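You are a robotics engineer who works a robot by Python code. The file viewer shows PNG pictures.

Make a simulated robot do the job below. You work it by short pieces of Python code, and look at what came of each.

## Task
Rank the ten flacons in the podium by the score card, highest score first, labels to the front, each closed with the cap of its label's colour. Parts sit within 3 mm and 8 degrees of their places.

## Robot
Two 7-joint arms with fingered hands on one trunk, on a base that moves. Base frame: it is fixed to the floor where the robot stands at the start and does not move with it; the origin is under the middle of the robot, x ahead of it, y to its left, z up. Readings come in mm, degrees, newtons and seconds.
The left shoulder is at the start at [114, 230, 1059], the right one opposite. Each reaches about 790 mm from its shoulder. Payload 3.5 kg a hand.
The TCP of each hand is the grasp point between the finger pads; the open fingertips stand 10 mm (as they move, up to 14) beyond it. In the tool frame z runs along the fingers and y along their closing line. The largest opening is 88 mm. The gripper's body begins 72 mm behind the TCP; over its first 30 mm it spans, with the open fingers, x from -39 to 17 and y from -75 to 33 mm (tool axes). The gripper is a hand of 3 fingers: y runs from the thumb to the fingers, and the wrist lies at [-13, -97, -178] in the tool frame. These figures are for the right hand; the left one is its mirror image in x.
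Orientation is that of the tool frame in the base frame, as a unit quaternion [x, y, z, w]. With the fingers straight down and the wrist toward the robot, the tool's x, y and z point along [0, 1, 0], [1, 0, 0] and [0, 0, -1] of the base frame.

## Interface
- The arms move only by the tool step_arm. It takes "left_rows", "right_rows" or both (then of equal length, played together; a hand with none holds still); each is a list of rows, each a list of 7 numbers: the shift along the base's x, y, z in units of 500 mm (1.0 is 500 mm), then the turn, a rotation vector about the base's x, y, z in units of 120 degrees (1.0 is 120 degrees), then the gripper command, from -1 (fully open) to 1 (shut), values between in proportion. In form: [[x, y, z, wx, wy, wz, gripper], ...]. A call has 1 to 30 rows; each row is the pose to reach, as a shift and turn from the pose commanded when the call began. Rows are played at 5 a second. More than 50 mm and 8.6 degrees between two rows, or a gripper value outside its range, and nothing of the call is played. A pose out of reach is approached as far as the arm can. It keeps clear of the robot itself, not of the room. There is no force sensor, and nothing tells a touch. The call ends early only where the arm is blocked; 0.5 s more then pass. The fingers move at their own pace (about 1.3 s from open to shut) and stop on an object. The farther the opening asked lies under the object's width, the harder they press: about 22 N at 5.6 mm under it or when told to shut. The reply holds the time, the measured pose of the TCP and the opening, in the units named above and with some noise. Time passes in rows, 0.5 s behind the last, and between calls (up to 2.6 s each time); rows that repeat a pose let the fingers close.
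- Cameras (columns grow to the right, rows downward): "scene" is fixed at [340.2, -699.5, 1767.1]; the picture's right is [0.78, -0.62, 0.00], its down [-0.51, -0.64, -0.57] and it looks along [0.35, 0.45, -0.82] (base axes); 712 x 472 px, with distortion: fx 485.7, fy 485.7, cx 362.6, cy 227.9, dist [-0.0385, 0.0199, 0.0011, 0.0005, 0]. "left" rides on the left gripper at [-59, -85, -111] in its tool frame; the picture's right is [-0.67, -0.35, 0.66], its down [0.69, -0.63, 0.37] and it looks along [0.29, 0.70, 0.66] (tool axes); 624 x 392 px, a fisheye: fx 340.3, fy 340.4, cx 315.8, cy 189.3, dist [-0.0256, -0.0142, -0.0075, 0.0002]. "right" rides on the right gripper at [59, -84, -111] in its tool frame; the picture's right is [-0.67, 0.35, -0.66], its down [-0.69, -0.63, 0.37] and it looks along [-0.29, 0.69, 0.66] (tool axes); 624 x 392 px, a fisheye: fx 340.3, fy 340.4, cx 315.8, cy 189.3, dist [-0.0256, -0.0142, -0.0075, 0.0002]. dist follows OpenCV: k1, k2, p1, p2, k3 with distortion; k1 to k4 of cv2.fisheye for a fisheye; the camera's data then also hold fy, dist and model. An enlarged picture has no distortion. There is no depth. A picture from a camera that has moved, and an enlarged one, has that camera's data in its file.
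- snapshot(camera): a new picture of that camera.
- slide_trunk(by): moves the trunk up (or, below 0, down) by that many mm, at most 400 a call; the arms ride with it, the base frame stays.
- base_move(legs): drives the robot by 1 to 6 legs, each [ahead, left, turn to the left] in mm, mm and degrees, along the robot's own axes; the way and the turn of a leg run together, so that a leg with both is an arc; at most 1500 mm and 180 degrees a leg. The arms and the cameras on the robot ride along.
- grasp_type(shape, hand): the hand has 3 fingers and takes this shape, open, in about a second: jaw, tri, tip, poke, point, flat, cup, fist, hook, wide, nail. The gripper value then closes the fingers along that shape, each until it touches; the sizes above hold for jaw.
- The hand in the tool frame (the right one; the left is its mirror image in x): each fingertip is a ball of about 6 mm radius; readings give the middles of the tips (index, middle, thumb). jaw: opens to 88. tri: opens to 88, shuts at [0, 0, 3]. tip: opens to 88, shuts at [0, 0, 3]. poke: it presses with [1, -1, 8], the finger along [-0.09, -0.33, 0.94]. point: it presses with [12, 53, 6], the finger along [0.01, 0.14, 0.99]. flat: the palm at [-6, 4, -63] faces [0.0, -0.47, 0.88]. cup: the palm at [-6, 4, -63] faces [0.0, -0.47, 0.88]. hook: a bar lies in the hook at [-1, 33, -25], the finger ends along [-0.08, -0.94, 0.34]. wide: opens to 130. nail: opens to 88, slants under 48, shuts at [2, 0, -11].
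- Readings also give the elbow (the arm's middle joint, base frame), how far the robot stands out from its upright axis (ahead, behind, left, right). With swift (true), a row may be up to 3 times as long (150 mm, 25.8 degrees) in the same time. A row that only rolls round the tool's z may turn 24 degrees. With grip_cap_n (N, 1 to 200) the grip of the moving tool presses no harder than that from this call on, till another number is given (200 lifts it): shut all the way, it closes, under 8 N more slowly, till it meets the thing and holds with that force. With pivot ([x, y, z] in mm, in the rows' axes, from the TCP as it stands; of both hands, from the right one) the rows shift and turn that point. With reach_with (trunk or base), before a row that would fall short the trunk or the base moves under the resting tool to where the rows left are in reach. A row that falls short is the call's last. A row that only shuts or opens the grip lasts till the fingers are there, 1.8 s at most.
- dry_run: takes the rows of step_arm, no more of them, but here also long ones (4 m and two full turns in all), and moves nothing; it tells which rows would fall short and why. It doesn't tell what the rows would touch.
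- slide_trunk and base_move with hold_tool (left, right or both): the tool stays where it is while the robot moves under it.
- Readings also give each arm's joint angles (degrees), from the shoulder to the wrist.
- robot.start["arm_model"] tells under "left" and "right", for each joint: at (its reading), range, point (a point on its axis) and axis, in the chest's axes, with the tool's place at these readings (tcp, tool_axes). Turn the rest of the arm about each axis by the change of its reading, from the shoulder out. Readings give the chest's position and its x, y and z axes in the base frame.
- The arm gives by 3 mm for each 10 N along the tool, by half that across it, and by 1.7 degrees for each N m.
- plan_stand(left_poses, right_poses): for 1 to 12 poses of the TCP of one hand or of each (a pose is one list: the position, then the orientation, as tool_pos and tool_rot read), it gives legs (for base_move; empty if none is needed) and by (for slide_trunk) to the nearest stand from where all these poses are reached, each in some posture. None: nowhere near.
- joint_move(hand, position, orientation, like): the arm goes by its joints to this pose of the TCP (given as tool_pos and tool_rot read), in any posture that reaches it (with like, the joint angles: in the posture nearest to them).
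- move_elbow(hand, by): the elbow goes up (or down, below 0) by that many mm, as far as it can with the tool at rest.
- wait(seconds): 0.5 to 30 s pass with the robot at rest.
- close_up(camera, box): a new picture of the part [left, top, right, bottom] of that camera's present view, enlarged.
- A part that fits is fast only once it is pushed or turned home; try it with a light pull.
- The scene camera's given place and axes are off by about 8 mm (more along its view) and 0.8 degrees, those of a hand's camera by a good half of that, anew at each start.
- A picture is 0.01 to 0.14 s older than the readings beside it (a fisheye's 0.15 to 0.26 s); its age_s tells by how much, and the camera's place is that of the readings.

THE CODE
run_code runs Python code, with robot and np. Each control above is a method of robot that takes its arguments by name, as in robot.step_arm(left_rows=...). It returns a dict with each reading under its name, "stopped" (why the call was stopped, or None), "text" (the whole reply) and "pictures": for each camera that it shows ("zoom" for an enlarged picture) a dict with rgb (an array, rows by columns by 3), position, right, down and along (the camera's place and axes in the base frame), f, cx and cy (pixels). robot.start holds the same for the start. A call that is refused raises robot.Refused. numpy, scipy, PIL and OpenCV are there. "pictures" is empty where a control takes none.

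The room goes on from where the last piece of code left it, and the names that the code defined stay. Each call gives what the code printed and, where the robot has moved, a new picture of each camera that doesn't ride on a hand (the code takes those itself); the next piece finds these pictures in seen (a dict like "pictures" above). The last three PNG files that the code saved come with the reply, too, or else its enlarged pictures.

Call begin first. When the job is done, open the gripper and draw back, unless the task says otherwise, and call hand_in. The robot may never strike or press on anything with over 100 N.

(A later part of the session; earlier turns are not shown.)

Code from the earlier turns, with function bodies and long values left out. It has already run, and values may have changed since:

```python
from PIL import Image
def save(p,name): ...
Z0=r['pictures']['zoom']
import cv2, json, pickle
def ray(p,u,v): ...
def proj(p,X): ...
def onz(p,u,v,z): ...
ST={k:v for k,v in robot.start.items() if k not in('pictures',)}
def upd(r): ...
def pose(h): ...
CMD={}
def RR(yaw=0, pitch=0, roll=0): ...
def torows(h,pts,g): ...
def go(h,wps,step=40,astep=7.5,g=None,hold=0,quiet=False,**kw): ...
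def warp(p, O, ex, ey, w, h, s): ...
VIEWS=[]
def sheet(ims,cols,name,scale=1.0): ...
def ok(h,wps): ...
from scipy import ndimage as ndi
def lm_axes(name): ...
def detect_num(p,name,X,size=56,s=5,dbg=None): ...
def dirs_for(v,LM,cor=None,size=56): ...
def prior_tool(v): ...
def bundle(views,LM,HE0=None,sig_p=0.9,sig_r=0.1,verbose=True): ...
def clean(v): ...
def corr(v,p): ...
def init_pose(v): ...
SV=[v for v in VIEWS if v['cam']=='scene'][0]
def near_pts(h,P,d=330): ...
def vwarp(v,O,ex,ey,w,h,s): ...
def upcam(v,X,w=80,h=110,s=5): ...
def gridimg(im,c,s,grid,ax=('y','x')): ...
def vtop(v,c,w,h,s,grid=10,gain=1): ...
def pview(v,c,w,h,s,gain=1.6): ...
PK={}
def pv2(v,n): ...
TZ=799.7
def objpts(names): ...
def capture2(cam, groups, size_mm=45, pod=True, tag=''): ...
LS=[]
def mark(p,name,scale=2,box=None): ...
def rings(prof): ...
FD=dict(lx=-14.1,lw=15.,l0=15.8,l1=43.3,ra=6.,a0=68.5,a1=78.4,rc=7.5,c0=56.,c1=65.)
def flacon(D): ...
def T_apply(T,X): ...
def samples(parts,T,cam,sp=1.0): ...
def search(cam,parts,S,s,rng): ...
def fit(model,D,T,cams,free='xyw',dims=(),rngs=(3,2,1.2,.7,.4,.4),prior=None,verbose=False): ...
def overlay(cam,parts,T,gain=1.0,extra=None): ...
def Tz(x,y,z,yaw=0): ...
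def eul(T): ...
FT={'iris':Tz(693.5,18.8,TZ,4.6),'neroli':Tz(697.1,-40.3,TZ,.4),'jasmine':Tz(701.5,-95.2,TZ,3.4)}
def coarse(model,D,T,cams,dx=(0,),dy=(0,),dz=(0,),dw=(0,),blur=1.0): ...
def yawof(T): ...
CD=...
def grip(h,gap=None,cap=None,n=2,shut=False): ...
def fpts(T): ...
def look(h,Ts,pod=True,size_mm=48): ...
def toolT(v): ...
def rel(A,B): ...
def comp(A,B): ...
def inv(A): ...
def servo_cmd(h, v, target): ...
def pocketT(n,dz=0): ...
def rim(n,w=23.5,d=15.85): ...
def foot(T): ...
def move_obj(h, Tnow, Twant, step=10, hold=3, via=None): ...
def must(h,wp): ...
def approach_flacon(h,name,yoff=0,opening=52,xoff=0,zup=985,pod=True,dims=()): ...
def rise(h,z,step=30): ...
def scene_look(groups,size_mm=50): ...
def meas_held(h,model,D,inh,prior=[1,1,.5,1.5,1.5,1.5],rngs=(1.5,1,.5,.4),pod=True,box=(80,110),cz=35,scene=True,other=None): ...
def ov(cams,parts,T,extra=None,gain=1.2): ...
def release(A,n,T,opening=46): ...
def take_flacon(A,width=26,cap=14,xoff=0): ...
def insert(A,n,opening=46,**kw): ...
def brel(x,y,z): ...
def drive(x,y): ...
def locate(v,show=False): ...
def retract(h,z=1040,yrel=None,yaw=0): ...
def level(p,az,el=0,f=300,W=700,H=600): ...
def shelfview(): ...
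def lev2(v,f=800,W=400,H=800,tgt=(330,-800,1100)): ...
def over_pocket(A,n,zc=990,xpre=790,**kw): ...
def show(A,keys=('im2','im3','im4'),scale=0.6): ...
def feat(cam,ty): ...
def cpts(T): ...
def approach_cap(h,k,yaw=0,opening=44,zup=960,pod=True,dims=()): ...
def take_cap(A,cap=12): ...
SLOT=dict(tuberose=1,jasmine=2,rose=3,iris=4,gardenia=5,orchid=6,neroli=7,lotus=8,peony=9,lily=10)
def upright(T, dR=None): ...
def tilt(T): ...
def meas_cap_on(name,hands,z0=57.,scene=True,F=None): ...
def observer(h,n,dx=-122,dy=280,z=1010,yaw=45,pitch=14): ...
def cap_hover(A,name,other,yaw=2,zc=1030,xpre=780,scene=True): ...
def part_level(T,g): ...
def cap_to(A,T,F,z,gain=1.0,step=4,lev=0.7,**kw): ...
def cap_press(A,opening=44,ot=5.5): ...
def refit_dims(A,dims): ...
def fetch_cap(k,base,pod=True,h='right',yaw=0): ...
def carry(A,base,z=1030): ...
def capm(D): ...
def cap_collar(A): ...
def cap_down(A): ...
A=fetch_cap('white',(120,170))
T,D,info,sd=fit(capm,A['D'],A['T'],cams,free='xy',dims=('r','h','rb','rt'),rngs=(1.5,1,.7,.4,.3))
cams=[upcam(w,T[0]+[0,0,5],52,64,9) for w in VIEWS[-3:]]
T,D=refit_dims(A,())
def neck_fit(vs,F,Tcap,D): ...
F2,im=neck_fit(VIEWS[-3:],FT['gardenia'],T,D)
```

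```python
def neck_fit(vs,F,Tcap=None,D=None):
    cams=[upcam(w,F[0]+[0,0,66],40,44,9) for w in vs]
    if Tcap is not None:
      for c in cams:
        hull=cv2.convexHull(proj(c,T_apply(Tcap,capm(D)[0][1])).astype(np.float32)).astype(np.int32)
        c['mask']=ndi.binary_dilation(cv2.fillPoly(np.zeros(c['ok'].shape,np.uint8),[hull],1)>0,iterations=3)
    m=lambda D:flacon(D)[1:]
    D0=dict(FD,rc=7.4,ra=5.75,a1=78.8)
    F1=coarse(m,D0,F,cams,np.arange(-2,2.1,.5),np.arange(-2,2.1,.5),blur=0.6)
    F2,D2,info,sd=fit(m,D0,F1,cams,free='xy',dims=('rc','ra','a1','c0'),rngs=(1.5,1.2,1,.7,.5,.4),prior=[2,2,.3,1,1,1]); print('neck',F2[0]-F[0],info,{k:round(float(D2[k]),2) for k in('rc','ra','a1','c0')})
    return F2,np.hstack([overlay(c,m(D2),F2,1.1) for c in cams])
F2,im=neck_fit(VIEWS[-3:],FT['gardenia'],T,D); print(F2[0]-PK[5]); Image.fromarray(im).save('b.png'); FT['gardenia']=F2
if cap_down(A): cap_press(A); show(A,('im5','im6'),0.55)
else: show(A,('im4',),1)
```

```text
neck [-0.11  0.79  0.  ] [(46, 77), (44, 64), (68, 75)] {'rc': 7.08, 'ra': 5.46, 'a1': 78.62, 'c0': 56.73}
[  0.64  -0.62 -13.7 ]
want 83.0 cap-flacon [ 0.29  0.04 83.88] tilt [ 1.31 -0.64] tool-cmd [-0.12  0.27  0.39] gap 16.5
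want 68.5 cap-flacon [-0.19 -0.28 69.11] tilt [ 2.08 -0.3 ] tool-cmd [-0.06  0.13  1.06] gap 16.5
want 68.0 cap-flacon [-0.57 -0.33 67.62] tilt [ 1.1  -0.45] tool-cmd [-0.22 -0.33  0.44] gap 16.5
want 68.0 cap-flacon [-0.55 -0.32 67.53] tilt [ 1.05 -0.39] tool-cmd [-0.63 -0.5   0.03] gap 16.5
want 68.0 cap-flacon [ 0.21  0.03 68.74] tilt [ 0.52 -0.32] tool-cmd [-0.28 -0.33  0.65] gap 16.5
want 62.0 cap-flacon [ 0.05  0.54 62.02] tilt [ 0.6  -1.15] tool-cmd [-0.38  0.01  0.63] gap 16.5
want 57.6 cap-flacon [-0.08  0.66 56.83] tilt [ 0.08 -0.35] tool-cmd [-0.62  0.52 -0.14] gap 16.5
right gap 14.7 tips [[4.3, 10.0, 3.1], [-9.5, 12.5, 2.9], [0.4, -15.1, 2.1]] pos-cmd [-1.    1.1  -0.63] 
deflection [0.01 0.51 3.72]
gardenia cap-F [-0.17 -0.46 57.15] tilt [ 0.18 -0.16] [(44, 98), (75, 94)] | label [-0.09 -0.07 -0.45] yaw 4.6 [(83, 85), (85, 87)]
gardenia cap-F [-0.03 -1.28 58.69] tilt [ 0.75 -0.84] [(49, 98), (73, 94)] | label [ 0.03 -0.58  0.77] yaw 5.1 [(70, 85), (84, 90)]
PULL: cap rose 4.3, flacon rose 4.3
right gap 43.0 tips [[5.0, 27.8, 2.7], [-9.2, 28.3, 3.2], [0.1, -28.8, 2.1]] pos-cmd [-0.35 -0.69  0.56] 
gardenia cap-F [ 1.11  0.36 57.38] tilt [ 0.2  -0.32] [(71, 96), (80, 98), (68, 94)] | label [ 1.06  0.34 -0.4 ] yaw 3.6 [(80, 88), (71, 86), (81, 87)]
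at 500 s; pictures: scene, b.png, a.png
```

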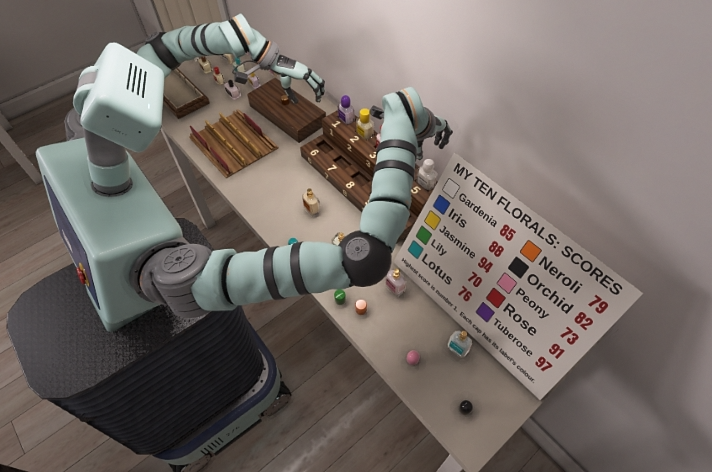

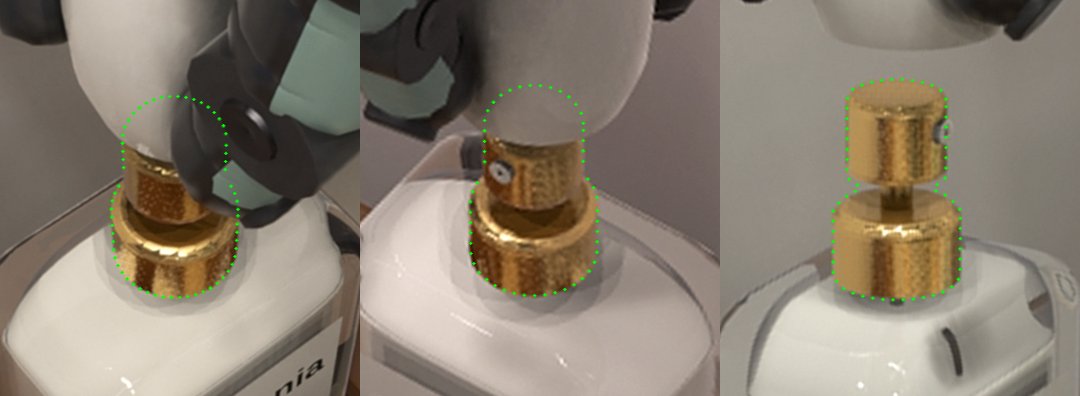

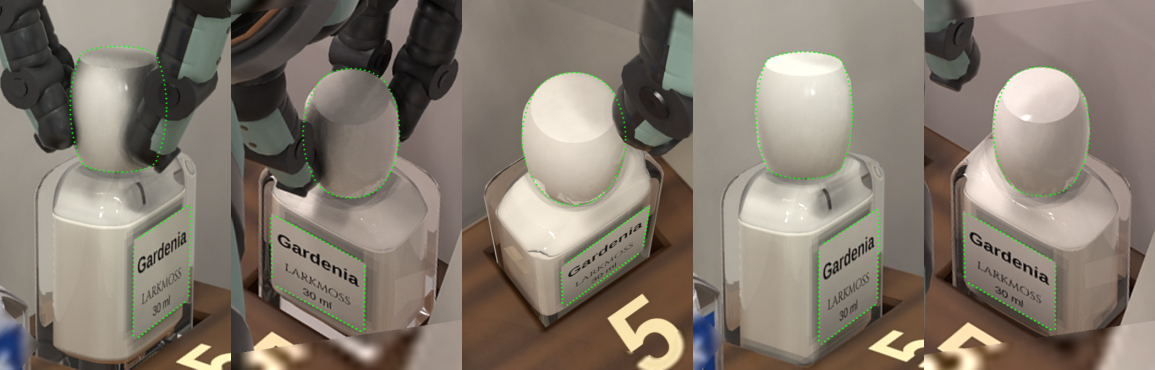

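```python
LABGAIN=1.0
retract('right',1070,yrel=-300); retract('left',1060,yrel=160)
drive(235,-100)
wp=[(brel(500,100,1020),RR(-45)),(brel(480,60,1000),RR(-88))]; must('left',wp); go('left',wp); print(ST['left_elbow'])
for nm,rel_ in (('pick',(462,60)),('pick-80',(470,-80)),('pick-140',(480,-140)),('p +116',(600,116)),('p+30',(605,30)),('p-30',(607,-30)),('p-105',(610,-105))):
    print(nm,ok('left',[(brel(*rel_,1000),RR(-88)),(brel(*rel_,838),RR(-88))]))
```

```text
base [ 232.8 -102.6   -0. ] meas-cmd [array([3.6, 0.4, 1.9]), array([ 0.4, -0.3, -0.8])]
left at [ 715.3  -40.5 1001.6] err [2.5 2.1 1.6] rot err [-0.12  0.34 -0.17] gap 42.4 j [92.6, 55.4, -39.5, 105.8, 137.2, -98.2, 15.7]
[617.3, 284.2, 1042.5]
pick True
pick-80 True
pick-140 True
p +116 True
p+30 True
p-30 True
p-105 True
at 512 s; pictures: scene
```

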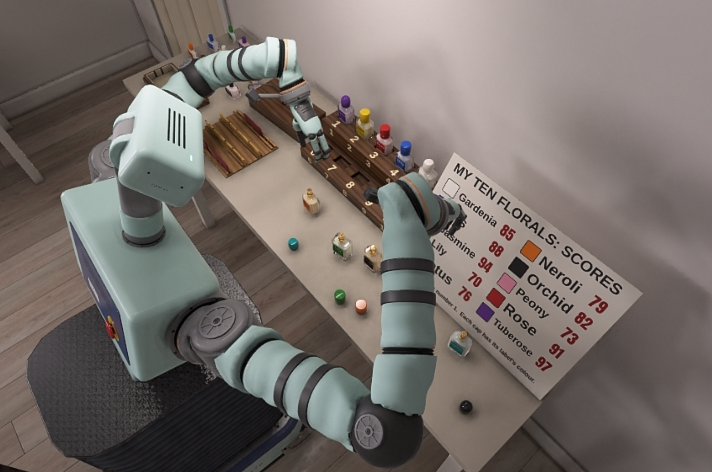

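```python
r=upd(robot.move_elbow(hand='left',by=130)); print(r['stopped'],ST['left_elbow'],ST['left_joint angles'],pose('left')[0]-CMD['left'][0])
A=approach_flacon('left','neroli',yoff=-90,opening=62,xoff=2); print(ST['left_elbow'],ST['left_fingertips']); show(A,('im',),1); save(A['v']['full'],'b.png')
```

```text
None [570.8, 299.9, 1177.0] [125.9, 68.8, -87.6, 107.1, 150.5, -64.9, -12.7] [-0.5  0.9 -0.1]
left at [695.  -37.4 904.4] err [ 0.1   2.76 -0.6 ] rot err [0.   0.34 0.12] gap 63.5 j [116.8, 69.0, -91.1, 115.8, 137.9, -52.3, -17.9]
neroli [696.85 -40.48 799.26] yaw -0.9 [(167, 169)] vs survey [-0.05 -0.28 -0.44] {}
[578.2, 311.0, 1134.8] [[-5.1, 37.9, 4.0], [8.8, 36.5, 2.9], [-0.1, -37.4, 3.3]]
at 515 s; pictures: scene, a.png, b.png
```

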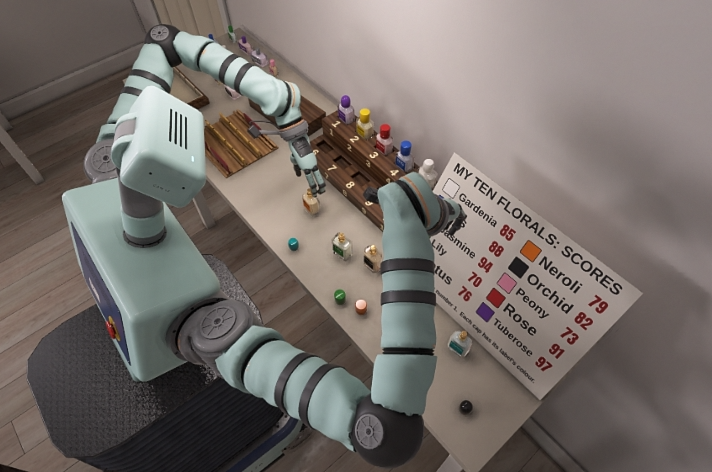

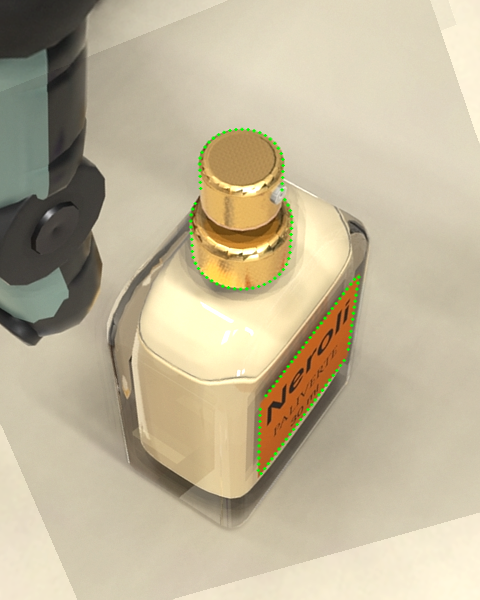

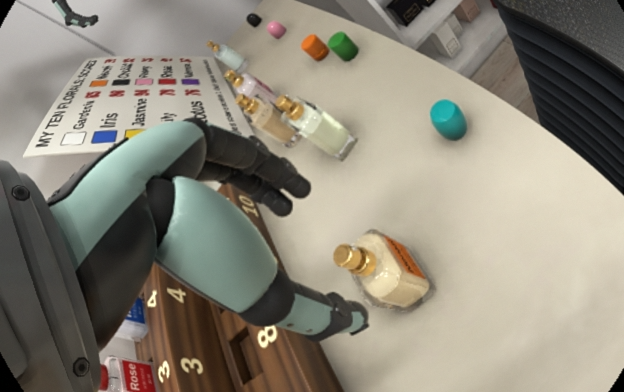

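```python
GH=37.; A['cp']=A['cp']-[0,0,3]
take_flacon(A,width=41,xoff=2); print(ST['left_elbow'])
Tg=comp(pose('left'),A['inh']); w=scene_look([fpts(Tg)],70); c=upcam(w,Tg[0]+[0,0,35],80,110,6); A['im3']=overlay(c,flacon(FD),Tg,1.2); show(A,('im2','im3'),0.9)
```

```text
left gap 50.3 tips [[-5.2, 31.0, 3.4], [9.6, 30.7, 2.5], [0.4, -30.4, 2.9]] pos-cmd [-0.04  3.68 -1.  ] 
left gap 35.4 tips [[-5.2, 23.1, 3.2], [9.4, 23.4, 2.3], [0.5, -26.3, 2.3]] pos-cmd [ 0.06  3.78 -1.4 ] 
  held at [696.85 -40.37 819.11] rot [0.23 0.08 0.69] [(142, 193)] shift in hand [-0.02  1.14  0.64]
in hand [ 1.96 -1.14 36.36] gap 35.5
[591.2, 309.1, 1110.7]
at 521 s; pictures: scene, a.png
```

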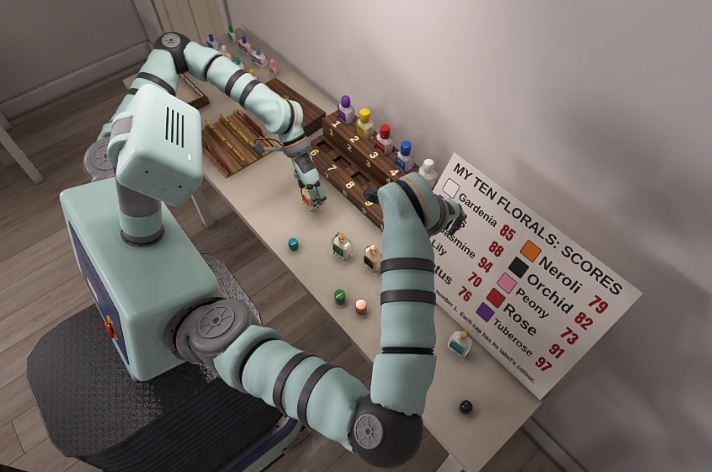

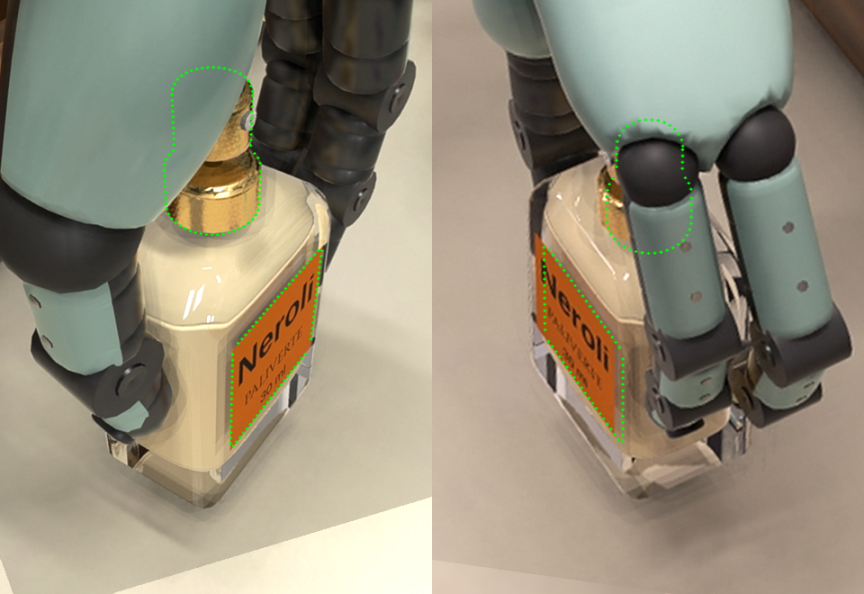

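```python
wp=[([720,-300,1000],RR(40,5)),([715,-250,975],RR(48,5))]; must('right',wp); go('right',wp)
rise('left',940)
print(over_pocket(A,7,zc=930,xpre=760,other='right')); print(ST['left_elbow']); show(A,('im3',),1)
```

```text
right at [ 716.5 -250.2  976.7] err [ 1.5 -0.2  1.7] rot err [ 0.05 -0.3  -0.25] gap 43.1 j [95.2, 86.6, -55.9, 127.6, 112.5, -66.1, 39.6]
left at [834.8  15.6 886.5] err [1.54 0.01 0.48] rot err [-0.24  0.02 -0.23] gap 35.3 j [100.4, 58.1, -78.1, 78.6, 147.5, -73.8, -35.6]
  held at [835.56  18.6  850.38] rot [0.06 0.25 1.12] [(131, 191), (101, 150), (112, 168)] shift in hand [-0.    0.26  0.87]
  held at [835.56  16.61 838.31] rot [-0.23  0.04  2.44] [(133, 191), (107, 152), (110, 168)] shift in hand [-0.05  0.02  0.07]
err [0.12 0.   2.64] [-0.23  0.04  0.36]
True
[609.3, 287.3, 1074.1]
at 528 s; pictures: scene, a.png
```

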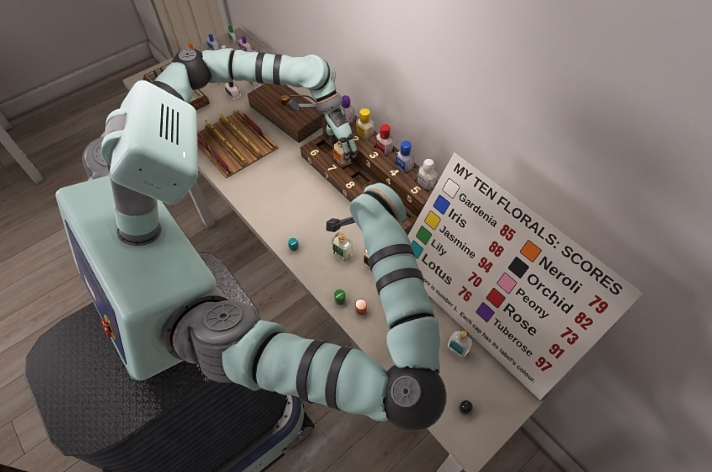

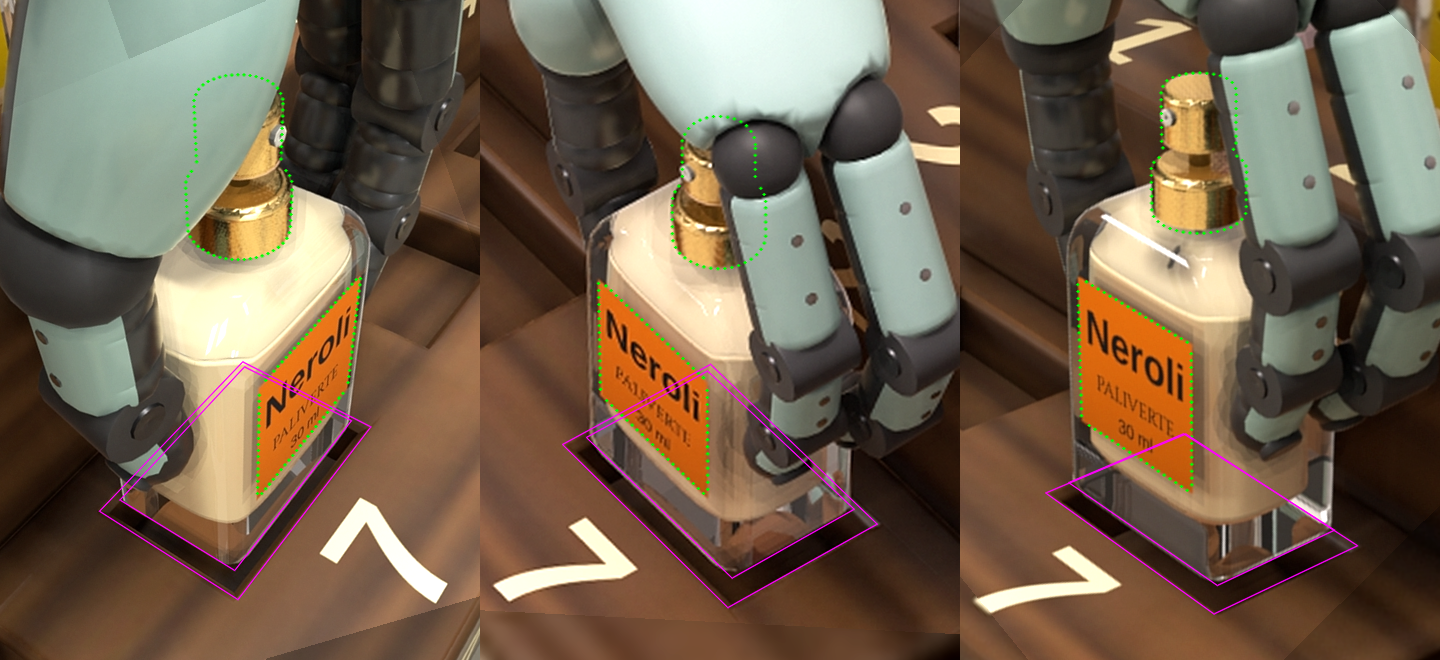

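```python
insert(A,7,opening=55,other='right'); show(A,('im4',),0.8); print(ST['left_elbow'])
```

```text
held at [835.32  16.55 829.36] rot [-0.2   0.01  2.36] [(130, 191), (107, 151), (104, 166)] shift in hand [-0.07  0.03 -0.  ]
err [-0.12 -0.05 -6.31]
  held at [834.88  16.25 822.04] rot [-0.33  0.13  2.29] [(123, 191), (108, 152), (108, 167)] shift in hand [-0.1  -0.26  0.08]
err [ -0.56  -0.35 -13.63]
left gap 53.5 tips [[-4.9, 33.3, 3.2], [9.2, 33.4, 3.2], [-0.1, -34.2, 1.8]] pos-cmd [ 0.05  1.18 -0.47] 
PLACED neroli 7 [ -1.55  -0.21 -13.92] [-0.66  1.32  1.54] [(135, 170)]
[607.8, 284.6, 1096.0]
at 534 s; pictures: scene, a.png
```

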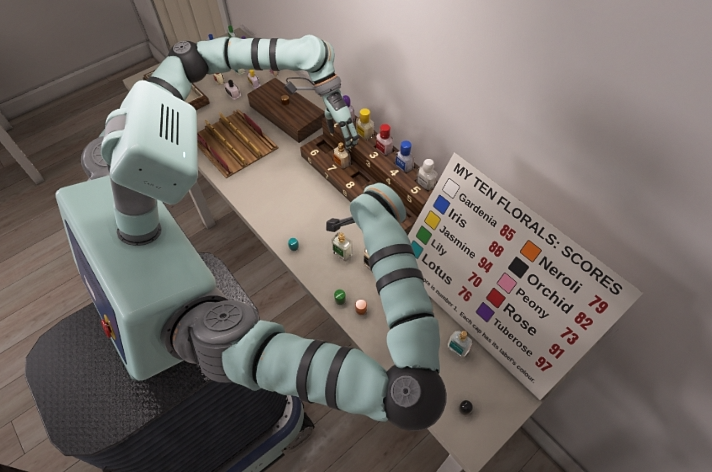

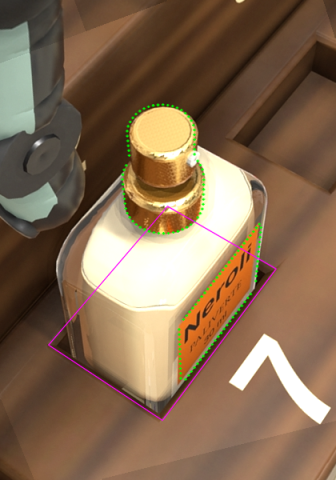

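```python
wp=[([720,-330,1010],RR(25,0)),([700,-560,1010],RR(0))]; must('right',wp); go('right',wp); print(ST['right_elbow'])
def front_retreat(h,x=740,z=985):
    p,R=CMD[h]; wp=[([p[0],p[1],max(p[2],950)],R,20),([x,p[1],z],R,30)]; must(h,wp); go(h,wp,quiet=True)
front_retreat('left')
A=approach_flacon('left','lily',yoff=-90,opening=58,xoff=2.3); print(ST['left_elbow']); show(A,('im',),0.8)
```

```text
right at [ 700.2 -560.1 1011.4] err [ 0.2 -0.1  1.4] rot err [-0.4  -0.08 -0.08] gap 43.1 j [91.4, 123.6, -65.7, 113.0, 122.5, -68.9, 35.8]
[317.5, -614.9, 1156.0]
left at [ 672.4 -192.7  903.3] err [-0.84  0.02 -1.7 ] rot err [0.1  0.13 0.21] gap 57.4 j [125.0, 42.1, -94.4, 111.7, 100.2, -42.5, 41.3]
  (few numerals: ['T5', 'F5'])
lily [ 678.69 -190.35  799.01] yaw 12.8 [(170, 171)] vs survey [ 3.26  1.66 -0.69] {}
[626.5, 176.1, 1170.2]
at 542 s; pictures: scene, a.png
```

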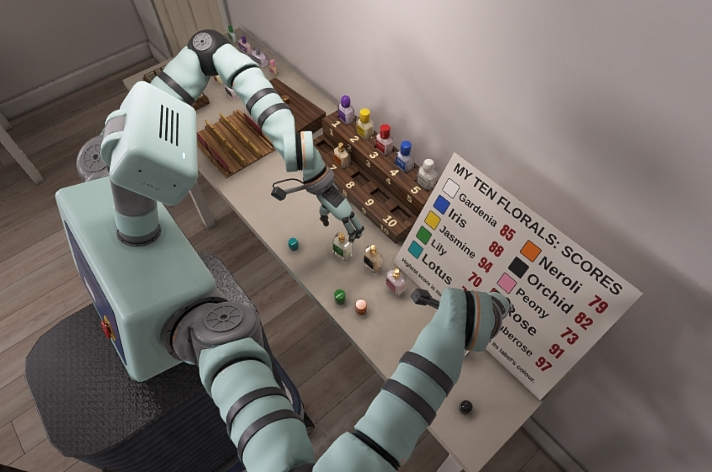

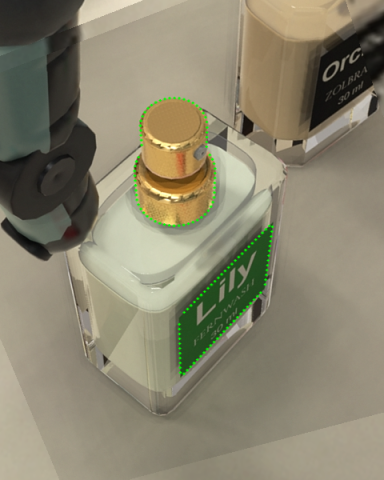

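```python
take_flacon(A,width=41,xoff=2.3); rise('left',960)
print(over_pocket(A,10,zc=940,xpre=760)); print(ST['left_elbow']); show(A,('im2','im3'),0.7)
```

```text
left gap 49.4 tips [[-4.5, 30.8, 3.1], [9.2, 31.3, 3.1], [-0.1, -31.0, 2.6]] pos-cmd [0.4  1.53 0.22] 
left gap 36.5 tips [[-4.5, 24.4, 3.0], [8.5, 23.9, 3.5], [-0.3, -25.2, 2.4]] pos-cmd [0.4  1.63 0.02] 
  held at [ 679.65 -189.64  819.29] rot [ 0.16 -1.26 13.14] [(144, 189)] shift in hand [-0.7   0.47 -1.25]
in hand [ 1.72 -0.61 38.25] gap 35.9
left at [ 844.3 -206.4  886.3] err [ 1.73 -0.38 -1.29] rot err [-0.18  0.34  0.09] gap 35.1 j [107.3, 21.8, -73.8, 50.5, 137.3, -73.6, -22.1]
  (few numerals: ['T9'])
  held at [ 843.11 -204.13  846.53] rot [0.55 1.72 2.62] [(62, 190), (132, 152)] shift in hand [-1.22  0.94 -1.13]
  (few numerals: ['T9'])
  held at [ 842.9  -205.67  839.1 ] rot [-0.13 -0.1   1.97] [(139, 189), (124, 151)] shift in hand [ 0.34 -0.91  0.89]
err [-0.6  -0.27  3.79] [-0.13 -0.1  -0.11]
True
[650.8, 107.4, 1057.7]
at 552 s; pictures: scene, a.png
```

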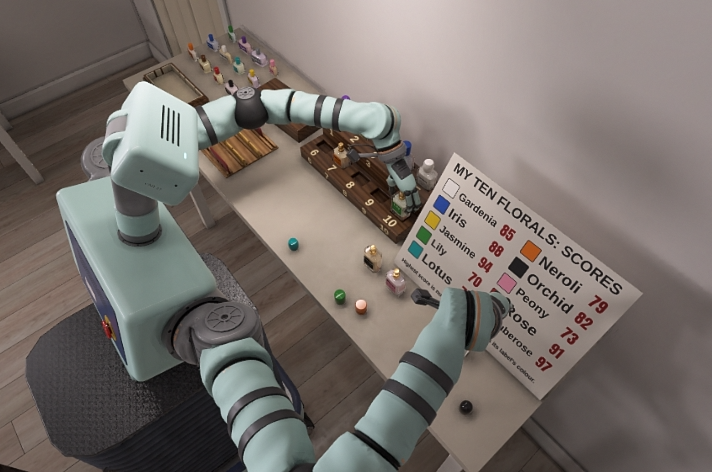

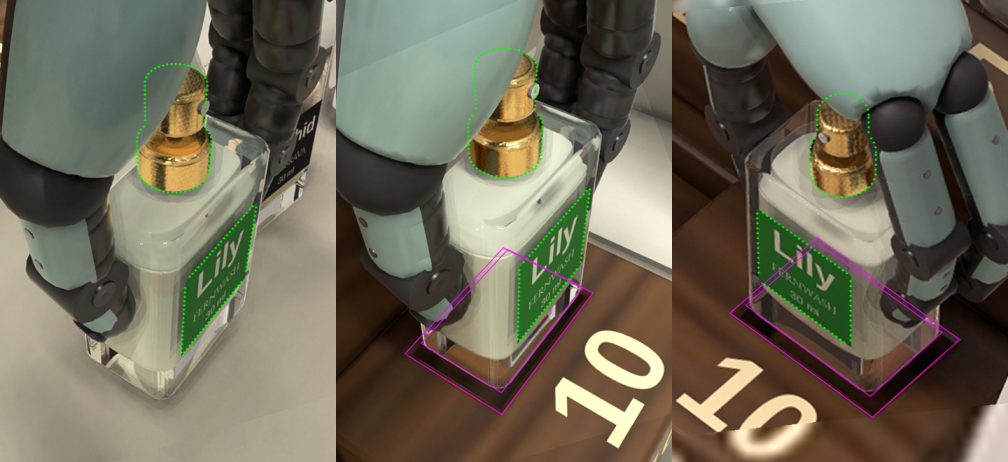

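```python
insert(A,10,opening=55); im=A['im4']
front_retreat('left')
if np.linalg.norm(FT['lily'][0][:2]-PK[10][:2])<3:
    A=approach_flacon('left','orchid',yoff=-90,opening=57,xoff=2.0,pod=True); A['im0']=im; print(ST['left_elbow']); show(A,('im0','im'),0.8)
```

```text
(few numerals: ['T9'])
  held at [ 842.59 -205.01  830.06] rot [-0.24 -0.1   1.86] [(135, 189), (125, 150)] shift in hand [ 0.37 -1.    0.79]
err [-0.91  0.39 -5.25]
  (few numerals: ['T9'])
  held at [ 840.25 -202.33  821.67] rot [2.61 2.76 0.91] [(112, 193), (73, 151)] shift in hand [-2.56  1.89  1.25]
err [ -3.26   3.07 -13.64]
left gap 54.5 tips [[-4.9, 33.0, 2.4], [8.3, 34.0, 4.3], [0.3, -34.5, 3.2]] pos-cmd [-0.56 -0.49 -0.81] 
  (few numerals: ['T9', 'T10'])
PLACED lily 10 [ -0.28   0.3  -13.43] [-4.07 -3.37  1.01] [(65, 163)]
left at [ 710.4 -257.2  904.5] err [-0.74  3.28 -0.5 ] rot err [ 0.21  0.35 -0.18] gap 56.7 j [116.1, 28.4, -82.8, 87.5, 118.9, -53.9, 10.7]
  (few numerals: [])
orchid [ 714.72 -259.85  799.22] yaw 5.1 [(167, 169)] vs survey [ 1.59  0.46 -0.48] {}
[647.3, 117.4, 1113.2]
at 562 s; pictures: scene, a.png
```

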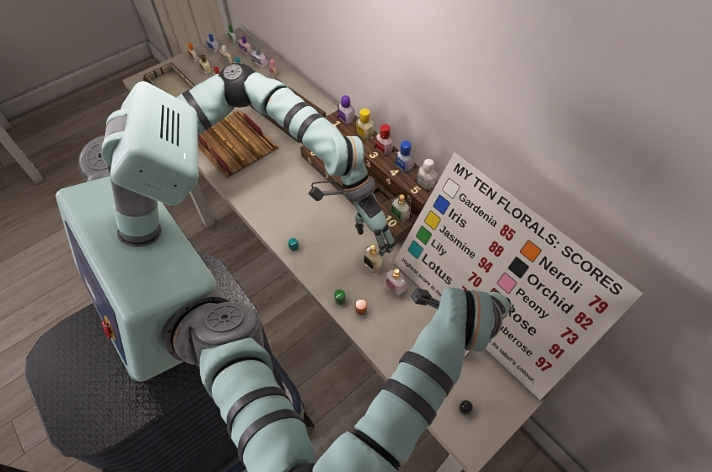

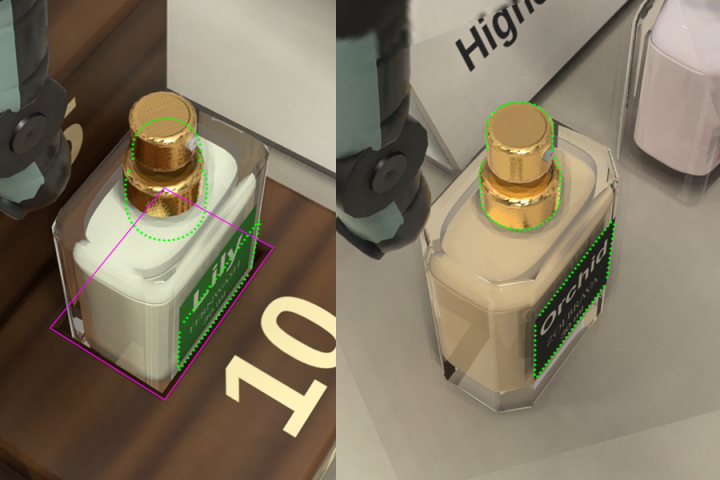

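```python
def check_flacon(name,vs,free='xyzuvw'):
    n=SLOT[name]; T0=pocketT(n,-13.7); cams=[upcam(w,T0[0]+[0,0,42],64,96,6) for w in vs]
    T1=coarse(flacon,FD,T0,cams,np.arange(-2,2.1,.5),np.arange(-2,2.1,.5),dw=(-3,-1.5,0,1.5,3),blur=.7)
    T,_,info,sd=fit(flacon,FD,T1,cams,free=free,rngs=(1.2,1,.5,.4),prior=[3,3,1,2,2,3]); print(name,T[0]-PK[n],eul(T),info)
    FT[name]=Tz(*T_apply(T,np.array([0,0,50.]))[:2],PK[n][2]-13.7,yawof(T))
    return ov(cams,flacon(FD),T,[rim(n)])
vL=[v for v in VIEWS if v['cam']=='left'][-2]
w=scene_look([fpts(pocketT(10,-13.7)),fpts(pocketT(7,-13.7))],55)
i1=check_flacon('lily',[vL,w]); i2=check_flacon('neroli',[w],free='xyw')
Image.fromarray(np.hstack([i1,i2])).save('a.png')
```

```text
lily [ -0.38   0.7  -13.93] [0.08 0.05 2.18] [(163, 169), (135, 150)]
neroli [ -1.94   1.5  -13.7 ] [ 0.    0.   -0.91] [(0, 152)]
at 562 s; pictures: a.png
```

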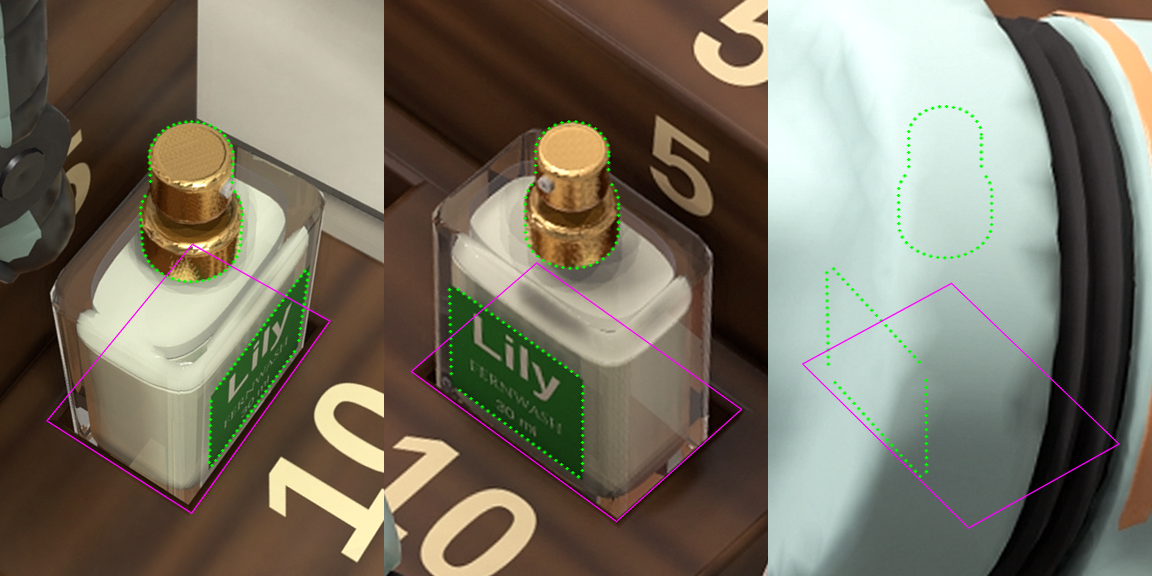

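```python
FT['neroli']=Tz(PK[7][0]-.6,PK[7][1]-.3,PK[7][2]-13.7,2)
def release(A,n,T,opening=46):
    h=A['h']; grip(h,gap=opening,n=3)
    p=CMD[h][0]; go(h,[(p+[0,0,20],None,10),(p+[0,0,68],None,20)],hold=3,quiet=True)
    T0=pocketT(n,-13.7); v=look(h,[T0]); print('PLACED',end=' '); A['im4']=check_flacon(A['name'],[v])
take_flacon(A,width=41,xoff=2.0); rise('left',960)
print(over_pocket(A,6,zc=950,xpre=750)); print(ST['left_elbow']); show(A,('im2','im3'),0.7)
```

```text
left gap 49.4 tips [[-4.9, 30.4, 2.8], [9.2, 30.8, 3.6], [-0.3, -30.6, 2.2]] pos-cmd [-0.01  2.2  -0.49] 
left gap 35.0 tips [[-4.8, 24.1, 2.4], [10.0, 23.6, 3.2], [-0.1, -26.2, 1.6]] pos-cmd [-0.11  2.1  -0.49] 
  held at [ 713.96 -259.42  818.35] rot [0.68 0.17 4.49] [(140, 190)] shift in hand [-0.88  0.47  0.23]
in hand [ 1.16 -0.54 36.77] gap 35.0
left at [831.7  91.2 885.2] err [ 0.33  0.66 -1.35] rot err [-0.08  0.36  0.15] gap 34.9 j [93.1, 66.6, -70.5, 79.6, 148.8, -79.8, -37.2]
  held at [831.02  93.48 849.42] rot [-0.72  0.37  1.1 ] [(100, 194), (106, 151)] shift in hand [-0.56 -0.66  0.07]
  held at [832.5   91.57 838.38] rot [ 0.3  -0.16  2.15] [(141, 193), (111, 153)] shift in hand [-0.58  1.12  0.92]
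err [-0.26  0.96  2.59] [ 0.3  -0.16  0.07]
  held at [833.23  90.41 838.55] rot [ 0.35 -0.18  2.15] [(137, 193), (113, 153)] shift in hand [-0.62  1.22  0.85]
err [ 0.47 -0.19  2.76] [ 0.35 -0.18  0.07]
True
[582.5, 327.7, 1060.4]
at 576 s; pictures: scene, a.png
```

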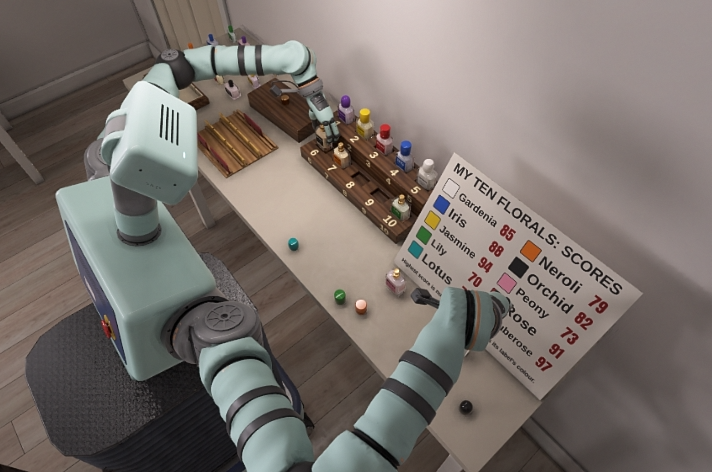

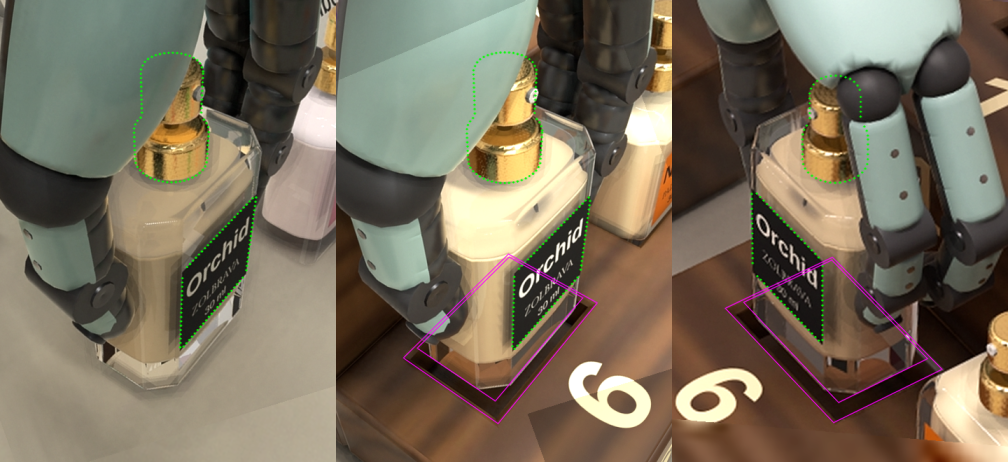

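```python
ims=[vtop(v,[840,160,845],150,200,3,20,1.6) for v in (SV,VIEWS[2],VIEWS[12])]
Z0c=corr(SV,Z0)
ims[0]=gridimg(np.clip(warp(Z0c,[840,160,845],[0,-1,0],[-1,0,0],150,200,3)[0]*1.6,0,255).astype(np.uint8),[840,160,845],3,20)
sheet(ims,3,'a.png')
b=onz(Z0c,146,143,TZ); o,d=ray(Z0c,142,108); t=np.linalg.lstsq(d[:2,None],(b-o)[:2],rcond=None)[0][0]; print('box corner foot',b,'top',o+t*d)
```

```text
box corner foot [804.45 176.34 799.7 ] top [805.52 175.77 844.25]
at 576 s; pictures: a.png
```

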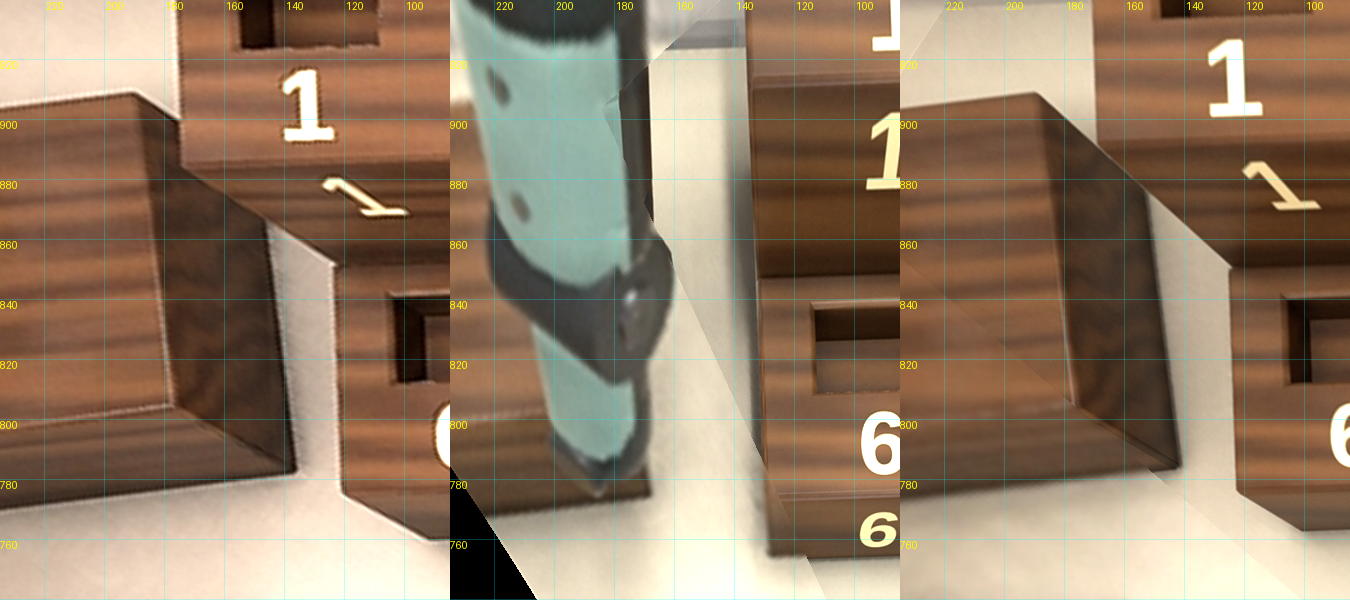

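```python
insert(A,6,opening=54); show(A,('im4',),0.7)
front_retreat('left')
wp=[([715,-150,990],RR(-88))]; must('left',wp); go('left',wp); print(ST['left_elbow'])
for y in (-337,-290,-260): print(y,ok('left',[([712,y,985],RR(-90)),([712,y,835],RR(-90))]))
```

```text
held at [833.39  89.55 830.46] rot [ 0.33 -0.04  2.12] [(136, 193), (114, 152)] shift in hand [-0.86  1.5   1.33]
err [ 0.64 -1.06 -5.33]
  held at [832.39  90.35 821.98] rot [ 0.08 -0.06  2.04] [(137, 194), (112, 152)] shift in hand [-0.65  1.05  1.03]
err [ -0.36  -0.25 -13.81]
left gap 55.9 tips [[-6.7, 33.4, 3.7], [8.5, 33.3, 3.7], [0.3, -34.0, 2.9]] pos-cmd [-0.66  2.84 -1.29] 
PLACED orchid [ -0.55   0.42 -13.16] [ 0.06 -0.11  2.12] [(152, 170)]
left at [ 713.3 -148.3  990.9] err [-1.7  1.7  0.9] rot err [-0.    0.23  0.18] gap 55.8 j [118.4, 48.9, -76.1, 98.2, 135.5, -66.1, 3.7]
[621.9, 219.0, 1151.0]
-337 True
-290 True
-260 True
at 586 s; pictures: scene, a.png
```

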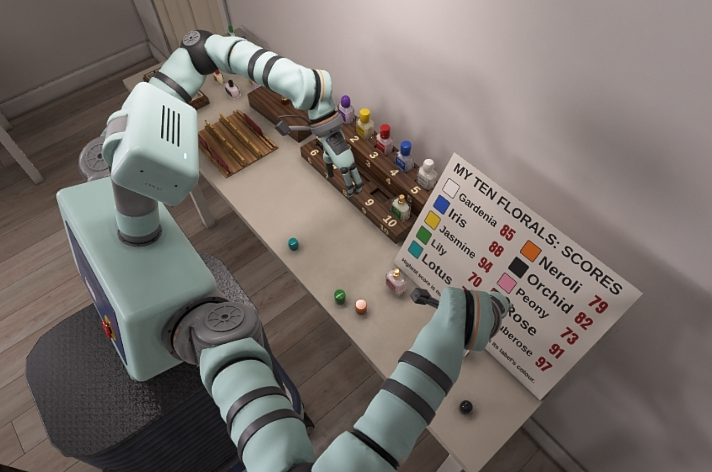

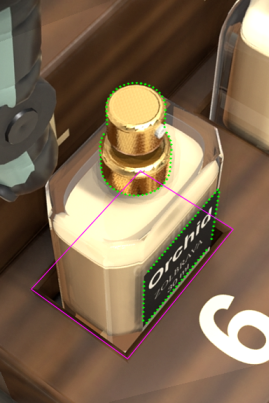

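```python
A=approach_flacon('left','peony',yoff=-90,opening=58,xoff=2.3,pod=False); print(ST['left_elbow'])
if A['info'][0][0]>130:
    take_flacon(A,width=41,xoff=2.3); rise('left',965)
    print(over_pocket(A,9,zc=950,xpre=750)); print(ST['left_elbow'])
show(A,('im','im2','im3'),0.65)
```

```text
left at [ 711.5 -337.   904.6] err [-0.53  0.73 -0.4 ] rot err [ 0.12 -0.11 -0.04] gap 58.5 j [118.5, 12.7, -80.8, 67.1, 126.0, -58.2, 1.5]
peony [ 714.59 -336.29  799.94] yaw 0.4 [(157, 170)] vs survey [0.26 1.42 0.24] {}
[638.2, 37.4, 1096.8]
left gap 49.4 tips [[-4.1, 30.6, 3.2], [9.7, 30.0, 2.9], [-0.5, -31.3, 1.7]] pos-cmd [-1.    0.77 -0.19] 
left gap 35.8 tips [[-5.2, 24.0, 2.7], [9.3, 24.1, 3.3], [0.2, -24.8, 1.6]] pos-cmd [-1.1   0.67 -0.09] 
  held at [ 713.77 -332.28  819.3 ] rot [2.92 0.73 1.02] [(131, 191)] shift in hand [-0.92  3.38 -0.35]
in hand [ 1.41 -3.38 37.36] gap 35.6
left at [ 838.4 -132.1  887.2] err [-0.67  0.84  0.31] rot err [ 0.14  0.04 -0.13] gap 35.6 j [102.3, 37.5, -73.0, 68.7, 135.9, -69.0, -23.9]
  held at [ 840.22 -128.72  848.46] rot [0.97 0.54 2.17] [(129, 195), (62, 153)] shift in hand [-0.32  0.82  0.22]
  held at [ 840.06 -132.14  838.99] rot [-0.19  0.22  2.1 ] [(115, 194), (60, 152)] shift in hand [-0.23  0.13  0.1 ]
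err [-0.76 -0.74  3.56] [-0.19  0.22  0.02]
True
[646.0, 190.2, 1050.7]
at 601 s; pictures: scene, a.png
```

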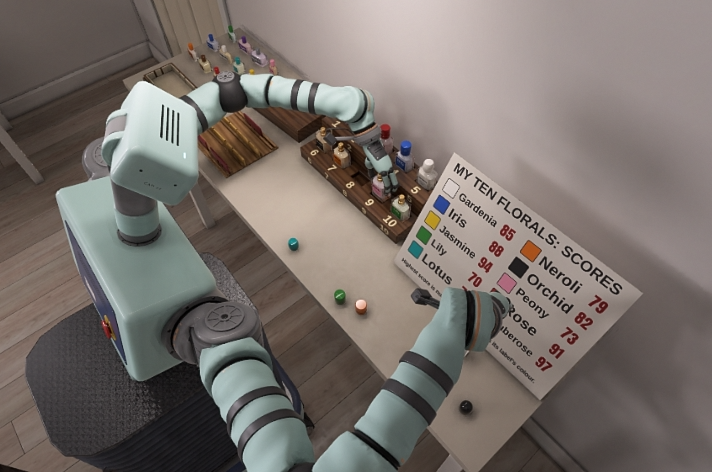

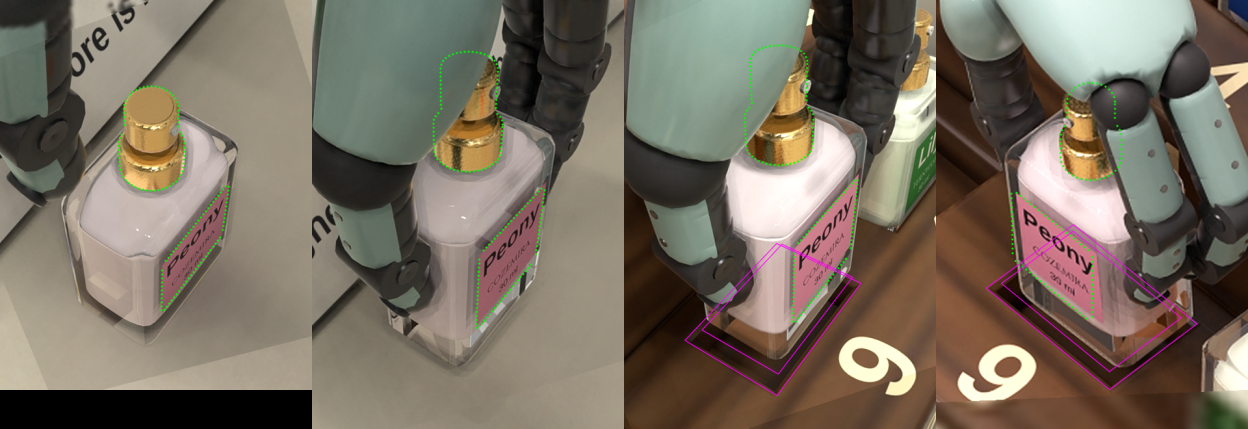

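```python
v=[x for x in VIEWS if x['cam']=='left'][-1]; w=VIEWS[-1]; print(w['cam'])
nom=(np.array([1.6,-.8,37.]),RR(-90).inv()); Tg=comp(v['toolfit'],nom)
cams=[upcam(x,Tg[0]+[0,0,35],80,110,6) for x in (v,w)]
T,_,info,sd=fit(flacon,FD,Tg,cams,free='xyzuvw',rngs=(1.2,1,.7,.5,.4),prior=[1.5,1.5,1,2,2,2]); print(T[0]-PK[9],eul(T),info,rel(v['toolfit'],T)[0])
Image.fromarray(ov(cams,flacon(FD),T,[rim(9),foot(T)])).save('a.png')
```

```text
scene
[-0.38 -5.7   3.69] [-4.65  0.1   1.91] [(98, 190), (83, 152)] [ 1.15  0.63 37.2 ]
at 601 s; pictures: a.png
```

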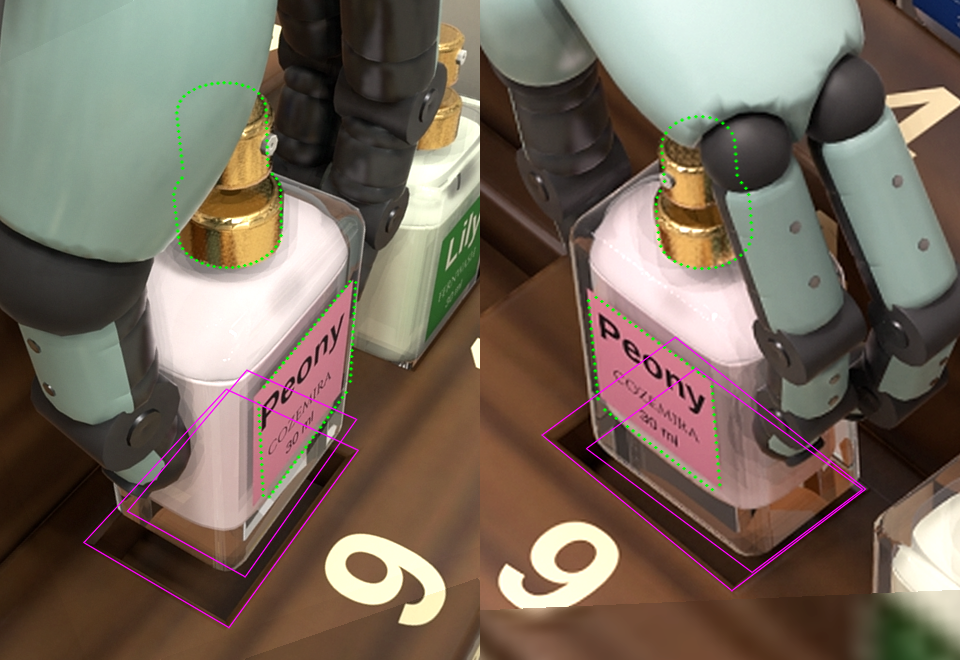

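```python
CHROMA=False
def feat(cam,ty):
    key='_f'+ty+str(LABGAIN)+str(CHROMA)
    if key not in cam:
        f=cv2.GaussianBlur(cam['rgb'].astype(np.float32),(0,0),0.9)
        if ty=='gold': g=((f[...,0]-f[...,2])/(f[...,0]+12))[...,None]*200
        elif CHROMA and ty=='label':
            l=np.log(f+20); g=np.stack([(l[...,0]-l[...,1])*1.0,(l[...,2]-l[...,1])*1.0],-1)*220
        else: g=np.log(f+25)*100*LABGAIN
        cam[key]=g
    return cam[key]
CHROMA=True
T,_,info,sd=fit(flacon,FD,Tg,cams,free='xyzuvw',rngs=(2.5,2,1.2,1,.7,.5,.4),prior=[2,2,1.5,3,3,3]); print(T[0]-PK[9],eul(T),info,rel(v['toolfit'],T)[0])
Image.fromarray(ov(cams,flacon(FD),T,[rim(9),foot(T)])).save('a.png')
```

```text
[ 1.25 -4.    3.77] [-3.23 -1.72  1.66] [(131, 191), (112, 150)] [ 2.82 -1.02 37.04]
at 601 s; pictures: a.png
```

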